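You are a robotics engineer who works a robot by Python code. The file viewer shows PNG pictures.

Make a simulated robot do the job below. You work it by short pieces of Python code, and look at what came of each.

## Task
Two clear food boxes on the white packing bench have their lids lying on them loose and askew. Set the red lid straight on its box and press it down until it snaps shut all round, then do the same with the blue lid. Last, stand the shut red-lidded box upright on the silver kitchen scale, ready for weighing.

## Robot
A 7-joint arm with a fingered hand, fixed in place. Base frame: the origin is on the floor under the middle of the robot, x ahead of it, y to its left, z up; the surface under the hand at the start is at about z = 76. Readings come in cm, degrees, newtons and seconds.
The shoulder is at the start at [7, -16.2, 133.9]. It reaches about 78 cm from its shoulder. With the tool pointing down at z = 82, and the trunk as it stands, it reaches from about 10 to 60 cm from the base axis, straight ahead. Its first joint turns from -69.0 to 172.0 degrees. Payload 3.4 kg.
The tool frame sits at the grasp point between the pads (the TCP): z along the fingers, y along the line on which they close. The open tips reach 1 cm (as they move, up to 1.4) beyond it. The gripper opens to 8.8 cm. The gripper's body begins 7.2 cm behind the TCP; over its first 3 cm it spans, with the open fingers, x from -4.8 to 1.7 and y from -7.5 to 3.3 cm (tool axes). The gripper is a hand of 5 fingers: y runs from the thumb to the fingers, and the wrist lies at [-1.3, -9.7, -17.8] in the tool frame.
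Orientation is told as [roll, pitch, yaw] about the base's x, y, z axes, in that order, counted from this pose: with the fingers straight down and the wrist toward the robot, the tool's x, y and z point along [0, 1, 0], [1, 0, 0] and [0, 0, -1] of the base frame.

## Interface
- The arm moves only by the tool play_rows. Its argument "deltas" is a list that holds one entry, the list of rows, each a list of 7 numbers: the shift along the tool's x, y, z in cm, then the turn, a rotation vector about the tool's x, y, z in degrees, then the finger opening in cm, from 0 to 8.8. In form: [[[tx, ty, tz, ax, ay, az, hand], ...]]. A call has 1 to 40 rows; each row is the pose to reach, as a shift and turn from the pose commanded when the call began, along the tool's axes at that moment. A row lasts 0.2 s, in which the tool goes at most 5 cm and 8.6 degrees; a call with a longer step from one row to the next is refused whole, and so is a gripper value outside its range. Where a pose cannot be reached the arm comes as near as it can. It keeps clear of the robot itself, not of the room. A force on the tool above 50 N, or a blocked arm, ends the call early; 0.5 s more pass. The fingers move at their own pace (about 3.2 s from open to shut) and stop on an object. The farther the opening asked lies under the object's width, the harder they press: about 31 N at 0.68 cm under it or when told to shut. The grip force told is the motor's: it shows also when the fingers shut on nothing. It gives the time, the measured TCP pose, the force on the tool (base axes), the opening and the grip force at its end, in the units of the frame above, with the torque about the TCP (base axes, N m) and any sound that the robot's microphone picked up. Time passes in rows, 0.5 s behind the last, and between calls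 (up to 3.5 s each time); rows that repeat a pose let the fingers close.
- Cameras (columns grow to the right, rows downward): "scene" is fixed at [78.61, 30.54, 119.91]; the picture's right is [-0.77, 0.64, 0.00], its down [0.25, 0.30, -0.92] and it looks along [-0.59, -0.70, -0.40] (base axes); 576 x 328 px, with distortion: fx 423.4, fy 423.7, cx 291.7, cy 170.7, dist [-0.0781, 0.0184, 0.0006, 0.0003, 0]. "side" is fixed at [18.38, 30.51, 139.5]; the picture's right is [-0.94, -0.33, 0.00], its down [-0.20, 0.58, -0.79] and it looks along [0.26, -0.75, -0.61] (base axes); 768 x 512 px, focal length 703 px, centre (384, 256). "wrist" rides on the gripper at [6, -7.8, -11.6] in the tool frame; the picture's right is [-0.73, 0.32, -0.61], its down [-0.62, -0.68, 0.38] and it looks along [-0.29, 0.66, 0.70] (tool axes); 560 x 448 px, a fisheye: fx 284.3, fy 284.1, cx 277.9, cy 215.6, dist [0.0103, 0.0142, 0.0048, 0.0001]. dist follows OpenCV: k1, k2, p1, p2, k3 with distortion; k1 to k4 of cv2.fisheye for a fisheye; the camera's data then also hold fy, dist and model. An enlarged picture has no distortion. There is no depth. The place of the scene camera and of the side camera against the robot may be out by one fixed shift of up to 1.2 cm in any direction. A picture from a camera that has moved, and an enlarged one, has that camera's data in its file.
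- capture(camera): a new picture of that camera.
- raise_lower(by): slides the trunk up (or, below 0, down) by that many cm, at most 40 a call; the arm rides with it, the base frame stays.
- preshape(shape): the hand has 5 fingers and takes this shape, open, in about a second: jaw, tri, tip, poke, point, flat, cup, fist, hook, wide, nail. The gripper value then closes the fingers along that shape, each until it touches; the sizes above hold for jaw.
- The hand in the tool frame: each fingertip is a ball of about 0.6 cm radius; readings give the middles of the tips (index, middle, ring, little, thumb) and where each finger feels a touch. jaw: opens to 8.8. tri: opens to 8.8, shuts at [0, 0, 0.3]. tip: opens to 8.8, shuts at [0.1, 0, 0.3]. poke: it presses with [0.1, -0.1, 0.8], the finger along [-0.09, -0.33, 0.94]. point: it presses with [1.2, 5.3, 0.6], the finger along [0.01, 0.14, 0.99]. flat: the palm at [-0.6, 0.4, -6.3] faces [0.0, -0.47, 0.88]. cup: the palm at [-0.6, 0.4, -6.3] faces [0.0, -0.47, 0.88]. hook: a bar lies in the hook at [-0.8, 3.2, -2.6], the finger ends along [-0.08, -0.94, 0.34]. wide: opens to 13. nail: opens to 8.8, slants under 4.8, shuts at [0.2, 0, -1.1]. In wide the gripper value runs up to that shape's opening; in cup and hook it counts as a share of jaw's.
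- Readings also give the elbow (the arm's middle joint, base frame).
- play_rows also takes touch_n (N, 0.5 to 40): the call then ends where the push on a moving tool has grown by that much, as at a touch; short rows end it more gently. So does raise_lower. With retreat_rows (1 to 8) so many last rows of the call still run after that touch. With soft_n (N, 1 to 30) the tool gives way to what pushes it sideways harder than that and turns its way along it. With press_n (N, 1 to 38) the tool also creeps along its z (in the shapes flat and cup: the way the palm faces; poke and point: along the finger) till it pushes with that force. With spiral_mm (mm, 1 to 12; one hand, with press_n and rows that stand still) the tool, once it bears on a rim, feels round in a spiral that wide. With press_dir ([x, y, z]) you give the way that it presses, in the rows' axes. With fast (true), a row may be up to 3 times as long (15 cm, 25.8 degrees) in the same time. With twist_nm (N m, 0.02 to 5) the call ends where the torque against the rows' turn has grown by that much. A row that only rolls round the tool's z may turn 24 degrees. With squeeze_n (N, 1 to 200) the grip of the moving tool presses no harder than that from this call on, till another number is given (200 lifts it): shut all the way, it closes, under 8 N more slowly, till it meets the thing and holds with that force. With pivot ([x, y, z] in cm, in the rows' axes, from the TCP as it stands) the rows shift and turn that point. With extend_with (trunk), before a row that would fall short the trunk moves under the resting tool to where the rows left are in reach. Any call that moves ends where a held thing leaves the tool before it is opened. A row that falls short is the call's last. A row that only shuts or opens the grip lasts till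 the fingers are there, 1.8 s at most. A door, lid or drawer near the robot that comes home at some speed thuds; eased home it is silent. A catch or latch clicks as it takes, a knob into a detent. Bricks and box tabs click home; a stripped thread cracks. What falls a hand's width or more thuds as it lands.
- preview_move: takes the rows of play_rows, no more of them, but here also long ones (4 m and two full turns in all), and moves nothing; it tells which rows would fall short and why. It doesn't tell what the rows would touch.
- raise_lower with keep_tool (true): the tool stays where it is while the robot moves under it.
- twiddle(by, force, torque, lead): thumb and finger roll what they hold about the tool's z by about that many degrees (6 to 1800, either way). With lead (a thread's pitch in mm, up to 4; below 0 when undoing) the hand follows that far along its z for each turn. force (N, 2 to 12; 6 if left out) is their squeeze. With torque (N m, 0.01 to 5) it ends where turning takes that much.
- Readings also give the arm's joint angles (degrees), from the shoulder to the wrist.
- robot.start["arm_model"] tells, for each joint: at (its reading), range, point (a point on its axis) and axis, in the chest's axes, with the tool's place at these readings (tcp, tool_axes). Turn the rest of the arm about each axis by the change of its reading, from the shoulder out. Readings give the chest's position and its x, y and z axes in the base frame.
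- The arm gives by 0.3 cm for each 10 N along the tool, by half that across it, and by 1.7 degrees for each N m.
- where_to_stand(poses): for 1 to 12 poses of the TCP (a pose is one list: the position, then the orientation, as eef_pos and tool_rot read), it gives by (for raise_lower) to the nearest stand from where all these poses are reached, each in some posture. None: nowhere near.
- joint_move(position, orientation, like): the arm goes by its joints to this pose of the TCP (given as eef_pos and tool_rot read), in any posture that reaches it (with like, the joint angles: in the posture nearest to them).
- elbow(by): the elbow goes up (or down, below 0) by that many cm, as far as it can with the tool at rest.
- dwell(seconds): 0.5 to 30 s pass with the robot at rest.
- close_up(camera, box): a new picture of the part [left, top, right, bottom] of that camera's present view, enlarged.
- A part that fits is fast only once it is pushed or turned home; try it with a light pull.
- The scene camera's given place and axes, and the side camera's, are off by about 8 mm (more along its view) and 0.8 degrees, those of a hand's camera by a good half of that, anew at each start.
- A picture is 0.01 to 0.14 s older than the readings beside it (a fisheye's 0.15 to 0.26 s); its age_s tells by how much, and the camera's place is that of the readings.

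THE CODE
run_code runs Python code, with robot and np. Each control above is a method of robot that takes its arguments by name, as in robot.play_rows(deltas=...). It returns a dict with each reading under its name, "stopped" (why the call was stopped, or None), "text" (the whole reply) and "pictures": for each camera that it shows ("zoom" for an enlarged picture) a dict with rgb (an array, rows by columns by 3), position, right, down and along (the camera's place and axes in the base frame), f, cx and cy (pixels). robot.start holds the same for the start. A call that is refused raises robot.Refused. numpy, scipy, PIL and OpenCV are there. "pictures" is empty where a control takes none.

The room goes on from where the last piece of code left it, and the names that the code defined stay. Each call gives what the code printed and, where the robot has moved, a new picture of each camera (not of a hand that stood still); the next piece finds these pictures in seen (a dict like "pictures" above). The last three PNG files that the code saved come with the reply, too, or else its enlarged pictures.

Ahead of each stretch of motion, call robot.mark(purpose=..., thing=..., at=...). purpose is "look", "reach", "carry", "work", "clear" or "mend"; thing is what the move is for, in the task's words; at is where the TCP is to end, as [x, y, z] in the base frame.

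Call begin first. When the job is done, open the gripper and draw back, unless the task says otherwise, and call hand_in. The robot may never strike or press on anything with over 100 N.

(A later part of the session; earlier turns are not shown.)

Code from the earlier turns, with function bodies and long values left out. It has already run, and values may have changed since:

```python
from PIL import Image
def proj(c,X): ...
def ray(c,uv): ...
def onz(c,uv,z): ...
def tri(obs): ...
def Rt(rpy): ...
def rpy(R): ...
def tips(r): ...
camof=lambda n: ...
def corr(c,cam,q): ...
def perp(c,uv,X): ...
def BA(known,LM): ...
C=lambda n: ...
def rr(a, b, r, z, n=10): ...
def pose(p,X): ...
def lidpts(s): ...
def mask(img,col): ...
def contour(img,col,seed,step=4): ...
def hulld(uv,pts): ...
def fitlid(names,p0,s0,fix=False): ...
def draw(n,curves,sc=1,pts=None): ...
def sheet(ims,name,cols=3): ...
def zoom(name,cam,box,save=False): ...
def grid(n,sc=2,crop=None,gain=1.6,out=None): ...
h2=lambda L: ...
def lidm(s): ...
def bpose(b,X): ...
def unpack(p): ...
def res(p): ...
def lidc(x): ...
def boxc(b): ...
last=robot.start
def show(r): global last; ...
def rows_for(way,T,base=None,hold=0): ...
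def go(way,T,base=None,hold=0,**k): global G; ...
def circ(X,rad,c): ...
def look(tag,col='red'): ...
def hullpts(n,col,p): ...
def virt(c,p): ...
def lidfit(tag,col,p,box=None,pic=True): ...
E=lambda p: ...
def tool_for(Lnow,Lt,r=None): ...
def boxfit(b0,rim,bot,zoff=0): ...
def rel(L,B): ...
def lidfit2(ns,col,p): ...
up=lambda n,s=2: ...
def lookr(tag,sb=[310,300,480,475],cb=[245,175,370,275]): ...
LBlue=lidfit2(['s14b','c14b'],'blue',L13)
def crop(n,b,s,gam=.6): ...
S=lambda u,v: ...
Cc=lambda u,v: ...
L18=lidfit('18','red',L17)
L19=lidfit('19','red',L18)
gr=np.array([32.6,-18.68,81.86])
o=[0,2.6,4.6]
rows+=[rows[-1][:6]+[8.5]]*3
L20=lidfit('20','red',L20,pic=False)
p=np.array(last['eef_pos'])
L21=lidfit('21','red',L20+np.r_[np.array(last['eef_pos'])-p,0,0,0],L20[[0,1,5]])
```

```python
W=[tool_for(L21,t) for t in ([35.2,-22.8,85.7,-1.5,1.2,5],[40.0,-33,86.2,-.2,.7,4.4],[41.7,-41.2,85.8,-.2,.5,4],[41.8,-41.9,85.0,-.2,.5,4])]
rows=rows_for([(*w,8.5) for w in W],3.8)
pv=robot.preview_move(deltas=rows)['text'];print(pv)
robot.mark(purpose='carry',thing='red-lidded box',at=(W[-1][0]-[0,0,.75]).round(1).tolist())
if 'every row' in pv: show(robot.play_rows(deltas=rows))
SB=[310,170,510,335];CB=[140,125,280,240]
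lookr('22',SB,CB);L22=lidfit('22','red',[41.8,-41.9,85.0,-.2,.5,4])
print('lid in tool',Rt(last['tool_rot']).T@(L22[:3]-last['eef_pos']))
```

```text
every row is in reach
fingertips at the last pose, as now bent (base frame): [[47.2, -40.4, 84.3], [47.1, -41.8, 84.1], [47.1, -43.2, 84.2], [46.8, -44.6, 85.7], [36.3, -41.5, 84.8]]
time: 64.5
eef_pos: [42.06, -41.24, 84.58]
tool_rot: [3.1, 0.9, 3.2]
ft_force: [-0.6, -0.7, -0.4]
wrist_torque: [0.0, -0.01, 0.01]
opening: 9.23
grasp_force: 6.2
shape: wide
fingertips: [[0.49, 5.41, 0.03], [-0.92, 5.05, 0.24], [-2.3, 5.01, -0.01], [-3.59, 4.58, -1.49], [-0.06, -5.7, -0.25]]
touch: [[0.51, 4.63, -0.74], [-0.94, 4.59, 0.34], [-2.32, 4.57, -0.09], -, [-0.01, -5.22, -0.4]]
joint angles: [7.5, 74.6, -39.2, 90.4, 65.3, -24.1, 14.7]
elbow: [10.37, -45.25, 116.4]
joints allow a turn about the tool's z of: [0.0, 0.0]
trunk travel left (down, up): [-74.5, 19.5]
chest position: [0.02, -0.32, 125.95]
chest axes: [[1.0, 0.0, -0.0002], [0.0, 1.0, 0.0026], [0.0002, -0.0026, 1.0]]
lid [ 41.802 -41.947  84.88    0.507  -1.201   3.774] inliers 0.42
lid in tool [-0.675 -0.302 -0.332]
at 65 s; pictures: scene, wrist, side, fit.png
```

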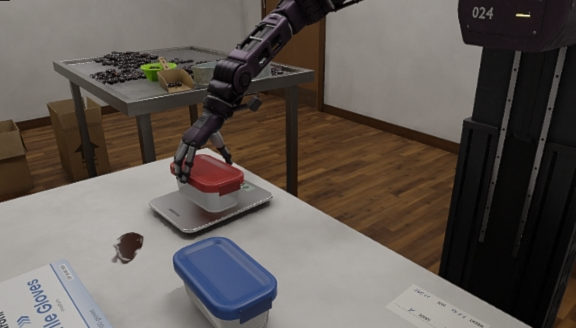

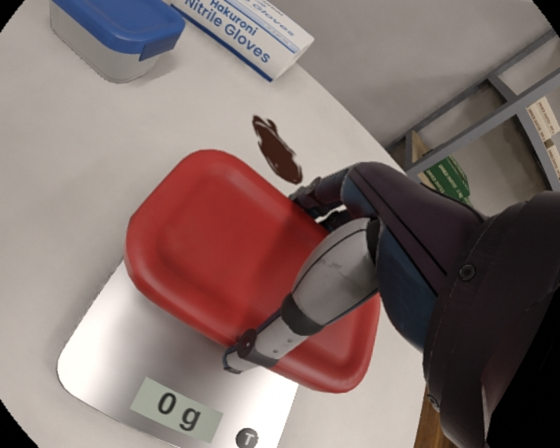

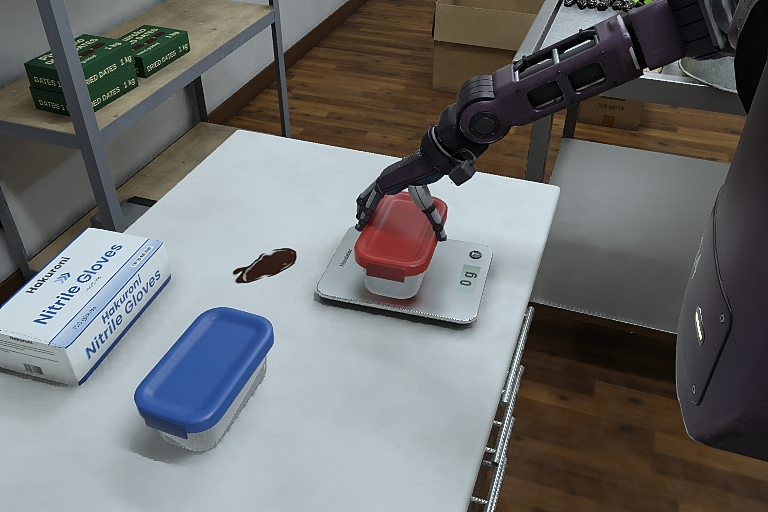

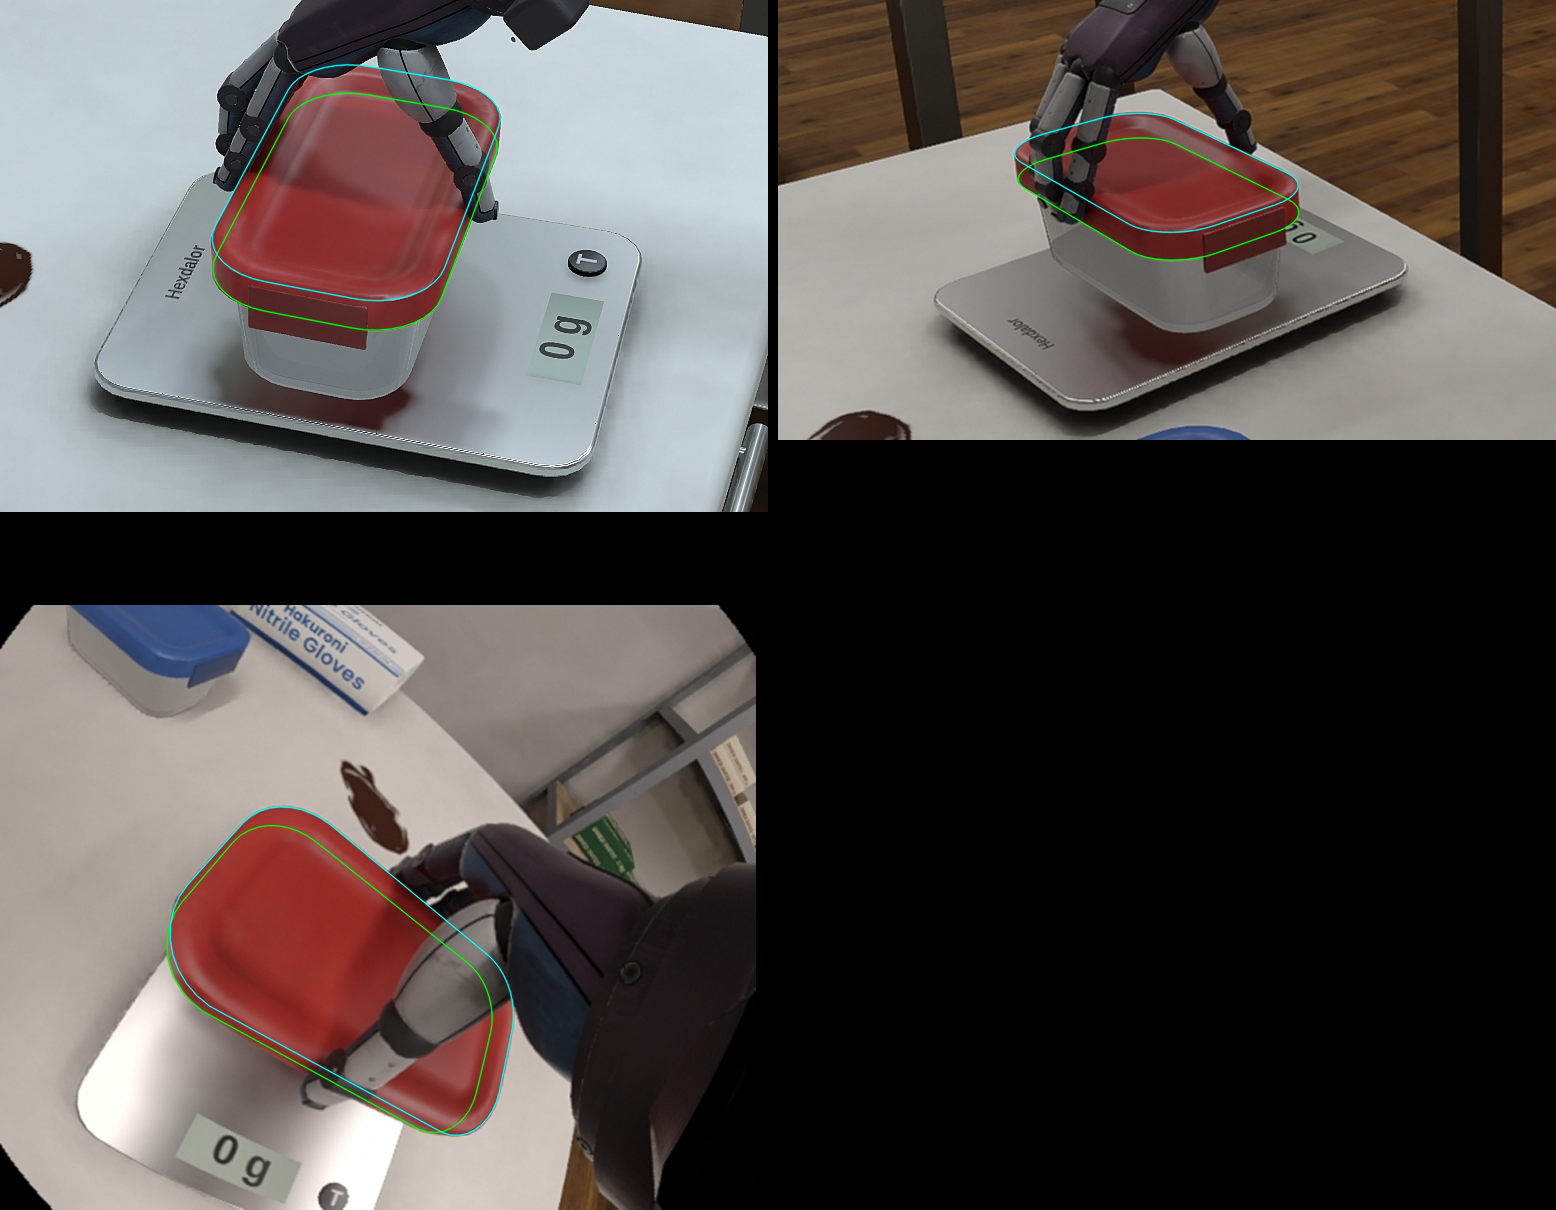

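```python
p=np.array(last['eef_pos'])
robot.mark(purpose='carry',thing='red-lidded box',at=(p-[0,0,.75]).round(1).tolist())
go([(p+[0,.05,-1.1],[2.8,1.4,3.3],8.5)],1.4,touch_n=3)
lookr('23',SB,CB);L23=lidfit('23','red',L22-[0,0,.6,0,0,0])
```

```text
time: 66.2
eef_pos: [42.01, -41.13, 84.02]
tool_rot: [3.1, 1.7, 3.3]
ft_force: [-0.3, -0.8, 0.5]
wrist_torque: [0.03, -0.02, 0.01]
opening: 9.39
grasp_force: 6.1
shape: wide
fingertips: [[0.49, 5.41, 0.03], [-0.99, 5.05, 0.27], [-2.3, 5.01, -0.01], [-3.59, 4.58, -1.49], [-0.06, -5.7, -0.25]]
touch: [[0.44, 4.54, -0.7], [-0.98, 4.6, 0.38], [-2.34, 4.57, -0.2], -, [-0.03, -5.2, -0.49]]
joint angles: [8.2, 73.6, -39.5, 89.4, 65.9, -24.9, 13.4]
elbow: [10.7, -45.24, 115.64]
joints allow a turn about the tool's z of: [0.0, 0.0]
trunk travel left (down, up): [-74.5, 19.5]
chest position: [-0.0, -0.3, 125.94]
chest axes: [[1.0, 0.0, 0.0], [0.0, 1.0, 0.0025], [0.0, -0.0025, 1.0]]
stopped in row 6: the force on the tool changed by as much as was asked; the commanded pose now lies on the row's line, as far along as the tool got
lid [ 41.79  -41.846  84.413   0.052   0.497   4.149] inliers 0.4
at 66 s; pictures: scene, wrist, side, fit.png
```

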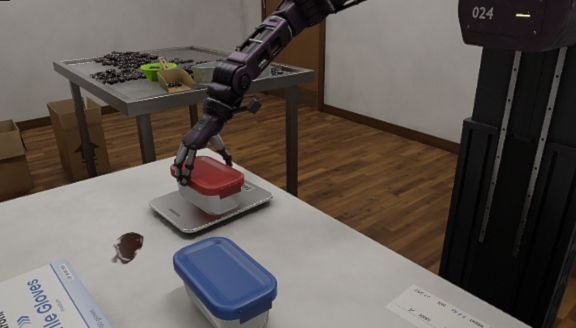

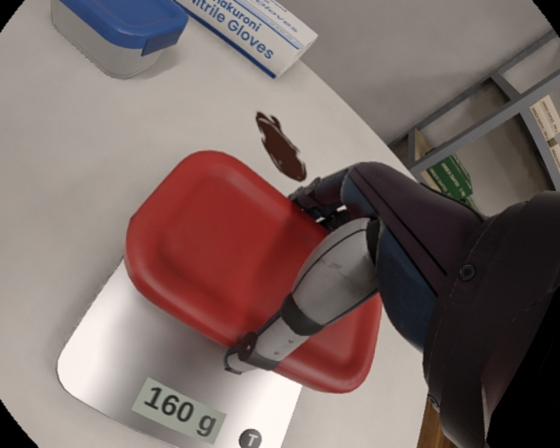

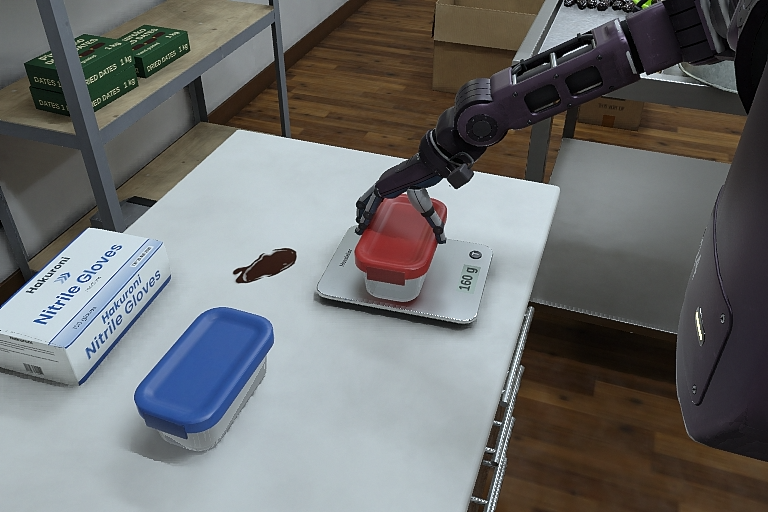

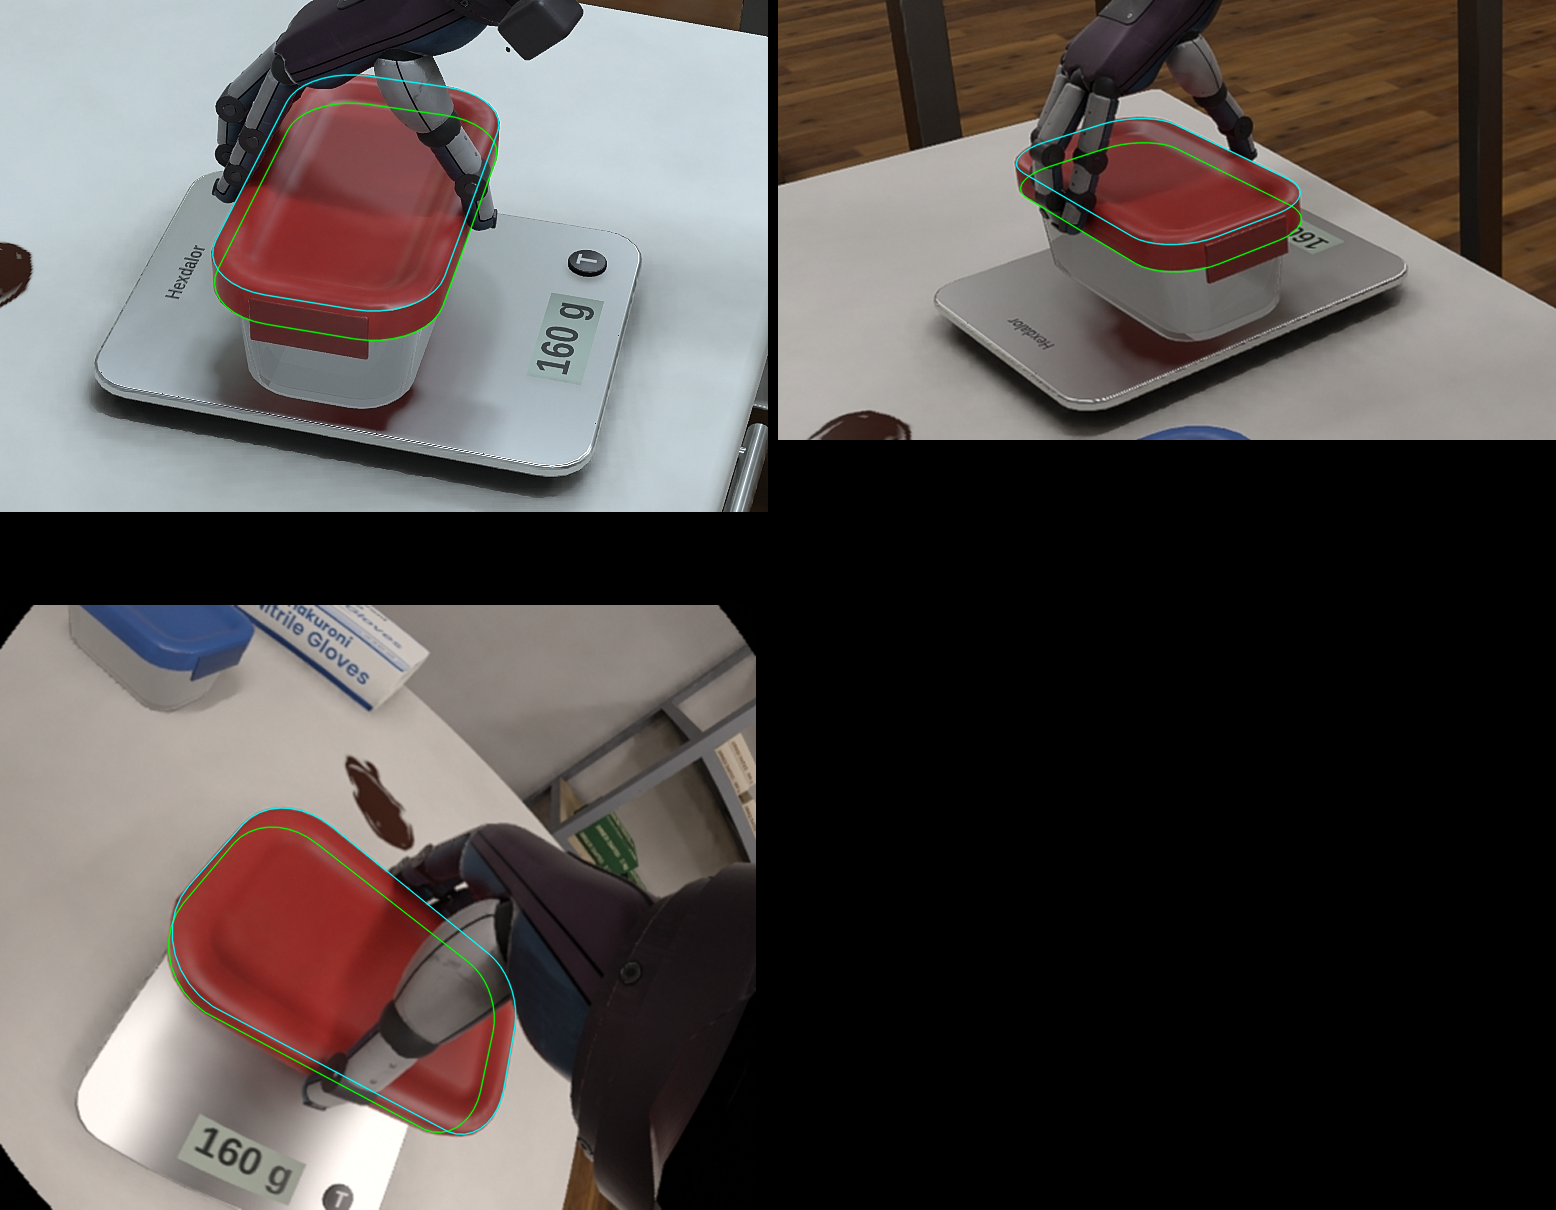

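```python
p=np.array(last['eef_pos']);end=np.array([38,-38.5,98])
G=12
rows=[[0,0,0,0,0,0,12]]+rows_for([(p+[0,0,4],last['tool_rot'],12),(end,[1,0,2],12)],1.8)[0]
pv=robot.preview_move(deltas=[rows])['text'];print(pv)
robot.mark(purpose='clear',thing='red-lidded box',at=end.tolist())
if 'every row' in pv: show(robot.play_rows(deltas=[rows]))
lookr('24',SB,CB);L24=lidfit2(['s24','c24'],'red',L23)
look('24b','blue');lidfit2(['s24b','c24b'],'blue',LBlue)
sheet([up('s24',1),up('c24',1.33),up('s24b',1),up('c24b',1.33)],'end.png',2)
```

```text
every row is in reach
fingertips at the last pose, as now bent (base frame): [[43.3, -37.7, 97.8], [43.1, -39.3, 97.6], [43.0, -40.6, 97.9], [42.7, -41.9, 99.3], [32.3, -38.7, 98.1]]
time: 69.5
eef_pos: [37.98, -38.34, 97.94]
tool_rot: [0.8, 0.0, 2.1]
ft_force: [0.0, 0.1, 0.5]
wrist_torque: [-0.02, 0.0, 0.0]
opening: 12.09
grasp_force: 0.0
shape: wide
fingertips: [[0.5, 6.58, -0.73], [-0.86, 6.64, -0.75], [-2.34, 6.61, -0.99], [-3.67, 6.06, -2.64], [-0.01, -6.59, -0.95]]
joint angles: [9.8, 103.1, -43.9, 120.5, 48.4, -24.0, 53.4]
elbow: [8.08, -46.92, 130.92]
joints allow a turn about the tool's z of: [50.0, -10.0]
trunk travel left (down, up): [-74.5, 19.5]
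chest position: [-0.0, -0.3, 125.95]
chest axes: [[1.0, 0.0, 0.0], [0.0, 1.0, 0.0025], [0.0, -0.0025, 1.0]]
lid [ 41.706 -41.905  84.388  -0.057  -0.099   4.165] [84.388 84.374 84.389 84.403]
lid [ 55.01  -13.524  82.64   -0.112  -0.408  -1.115] [82.653 82.596 82.626 82.683]
at 70 s; pictures: scene, wrist, side, end.png
```

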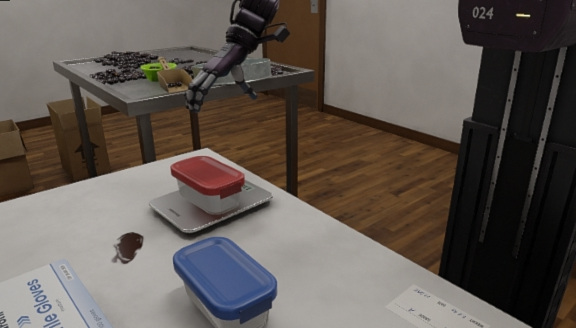

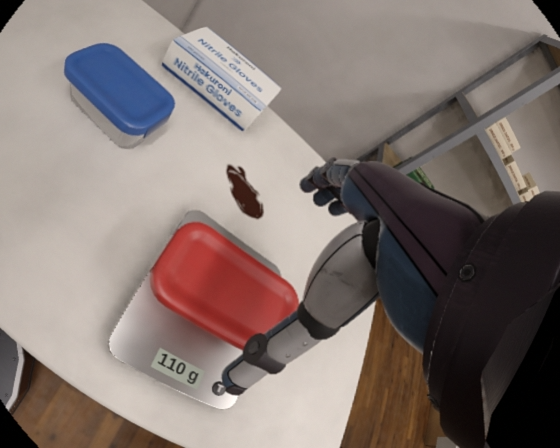

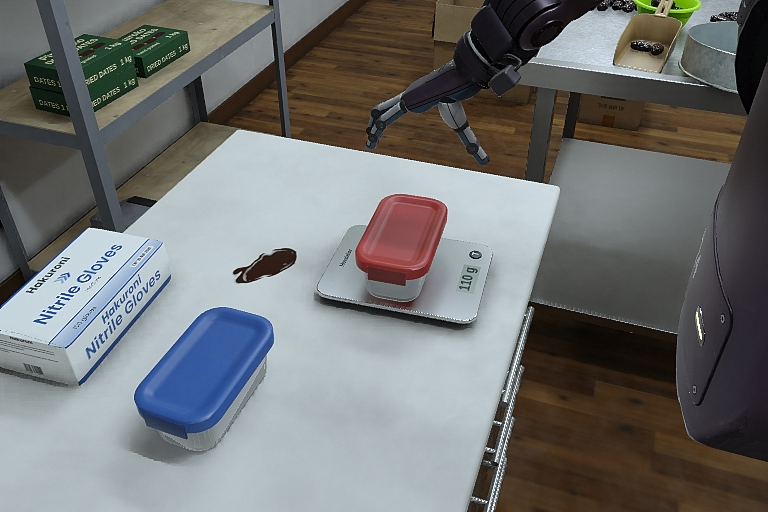

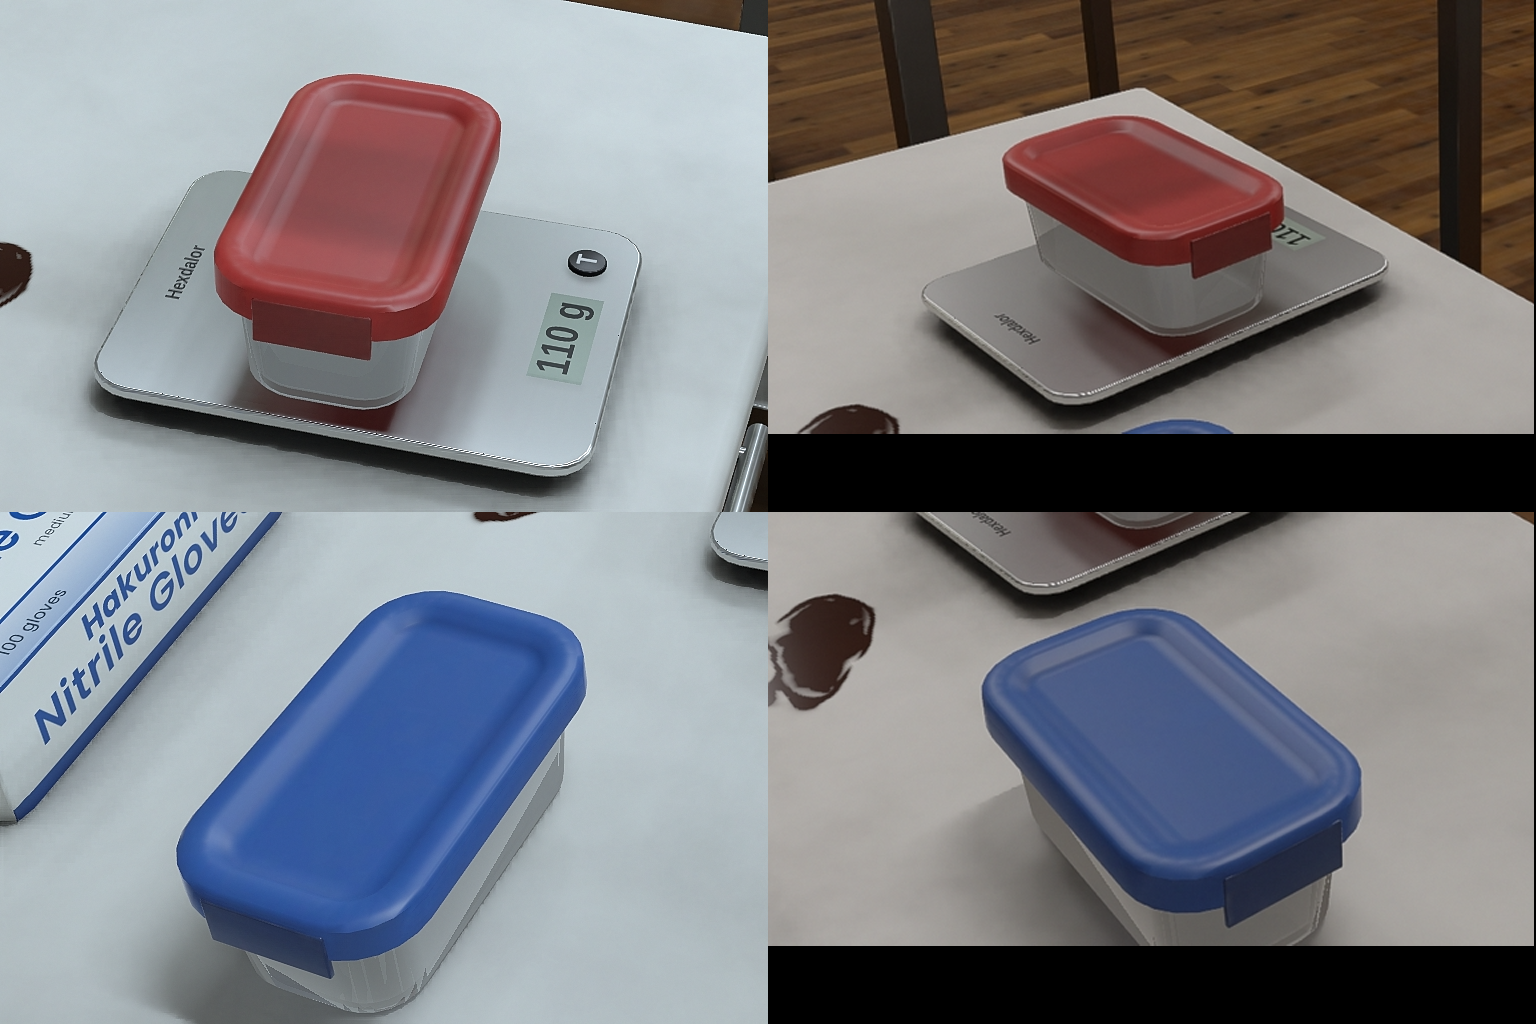

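Request:
hand_in()

```text
Handed in.
```

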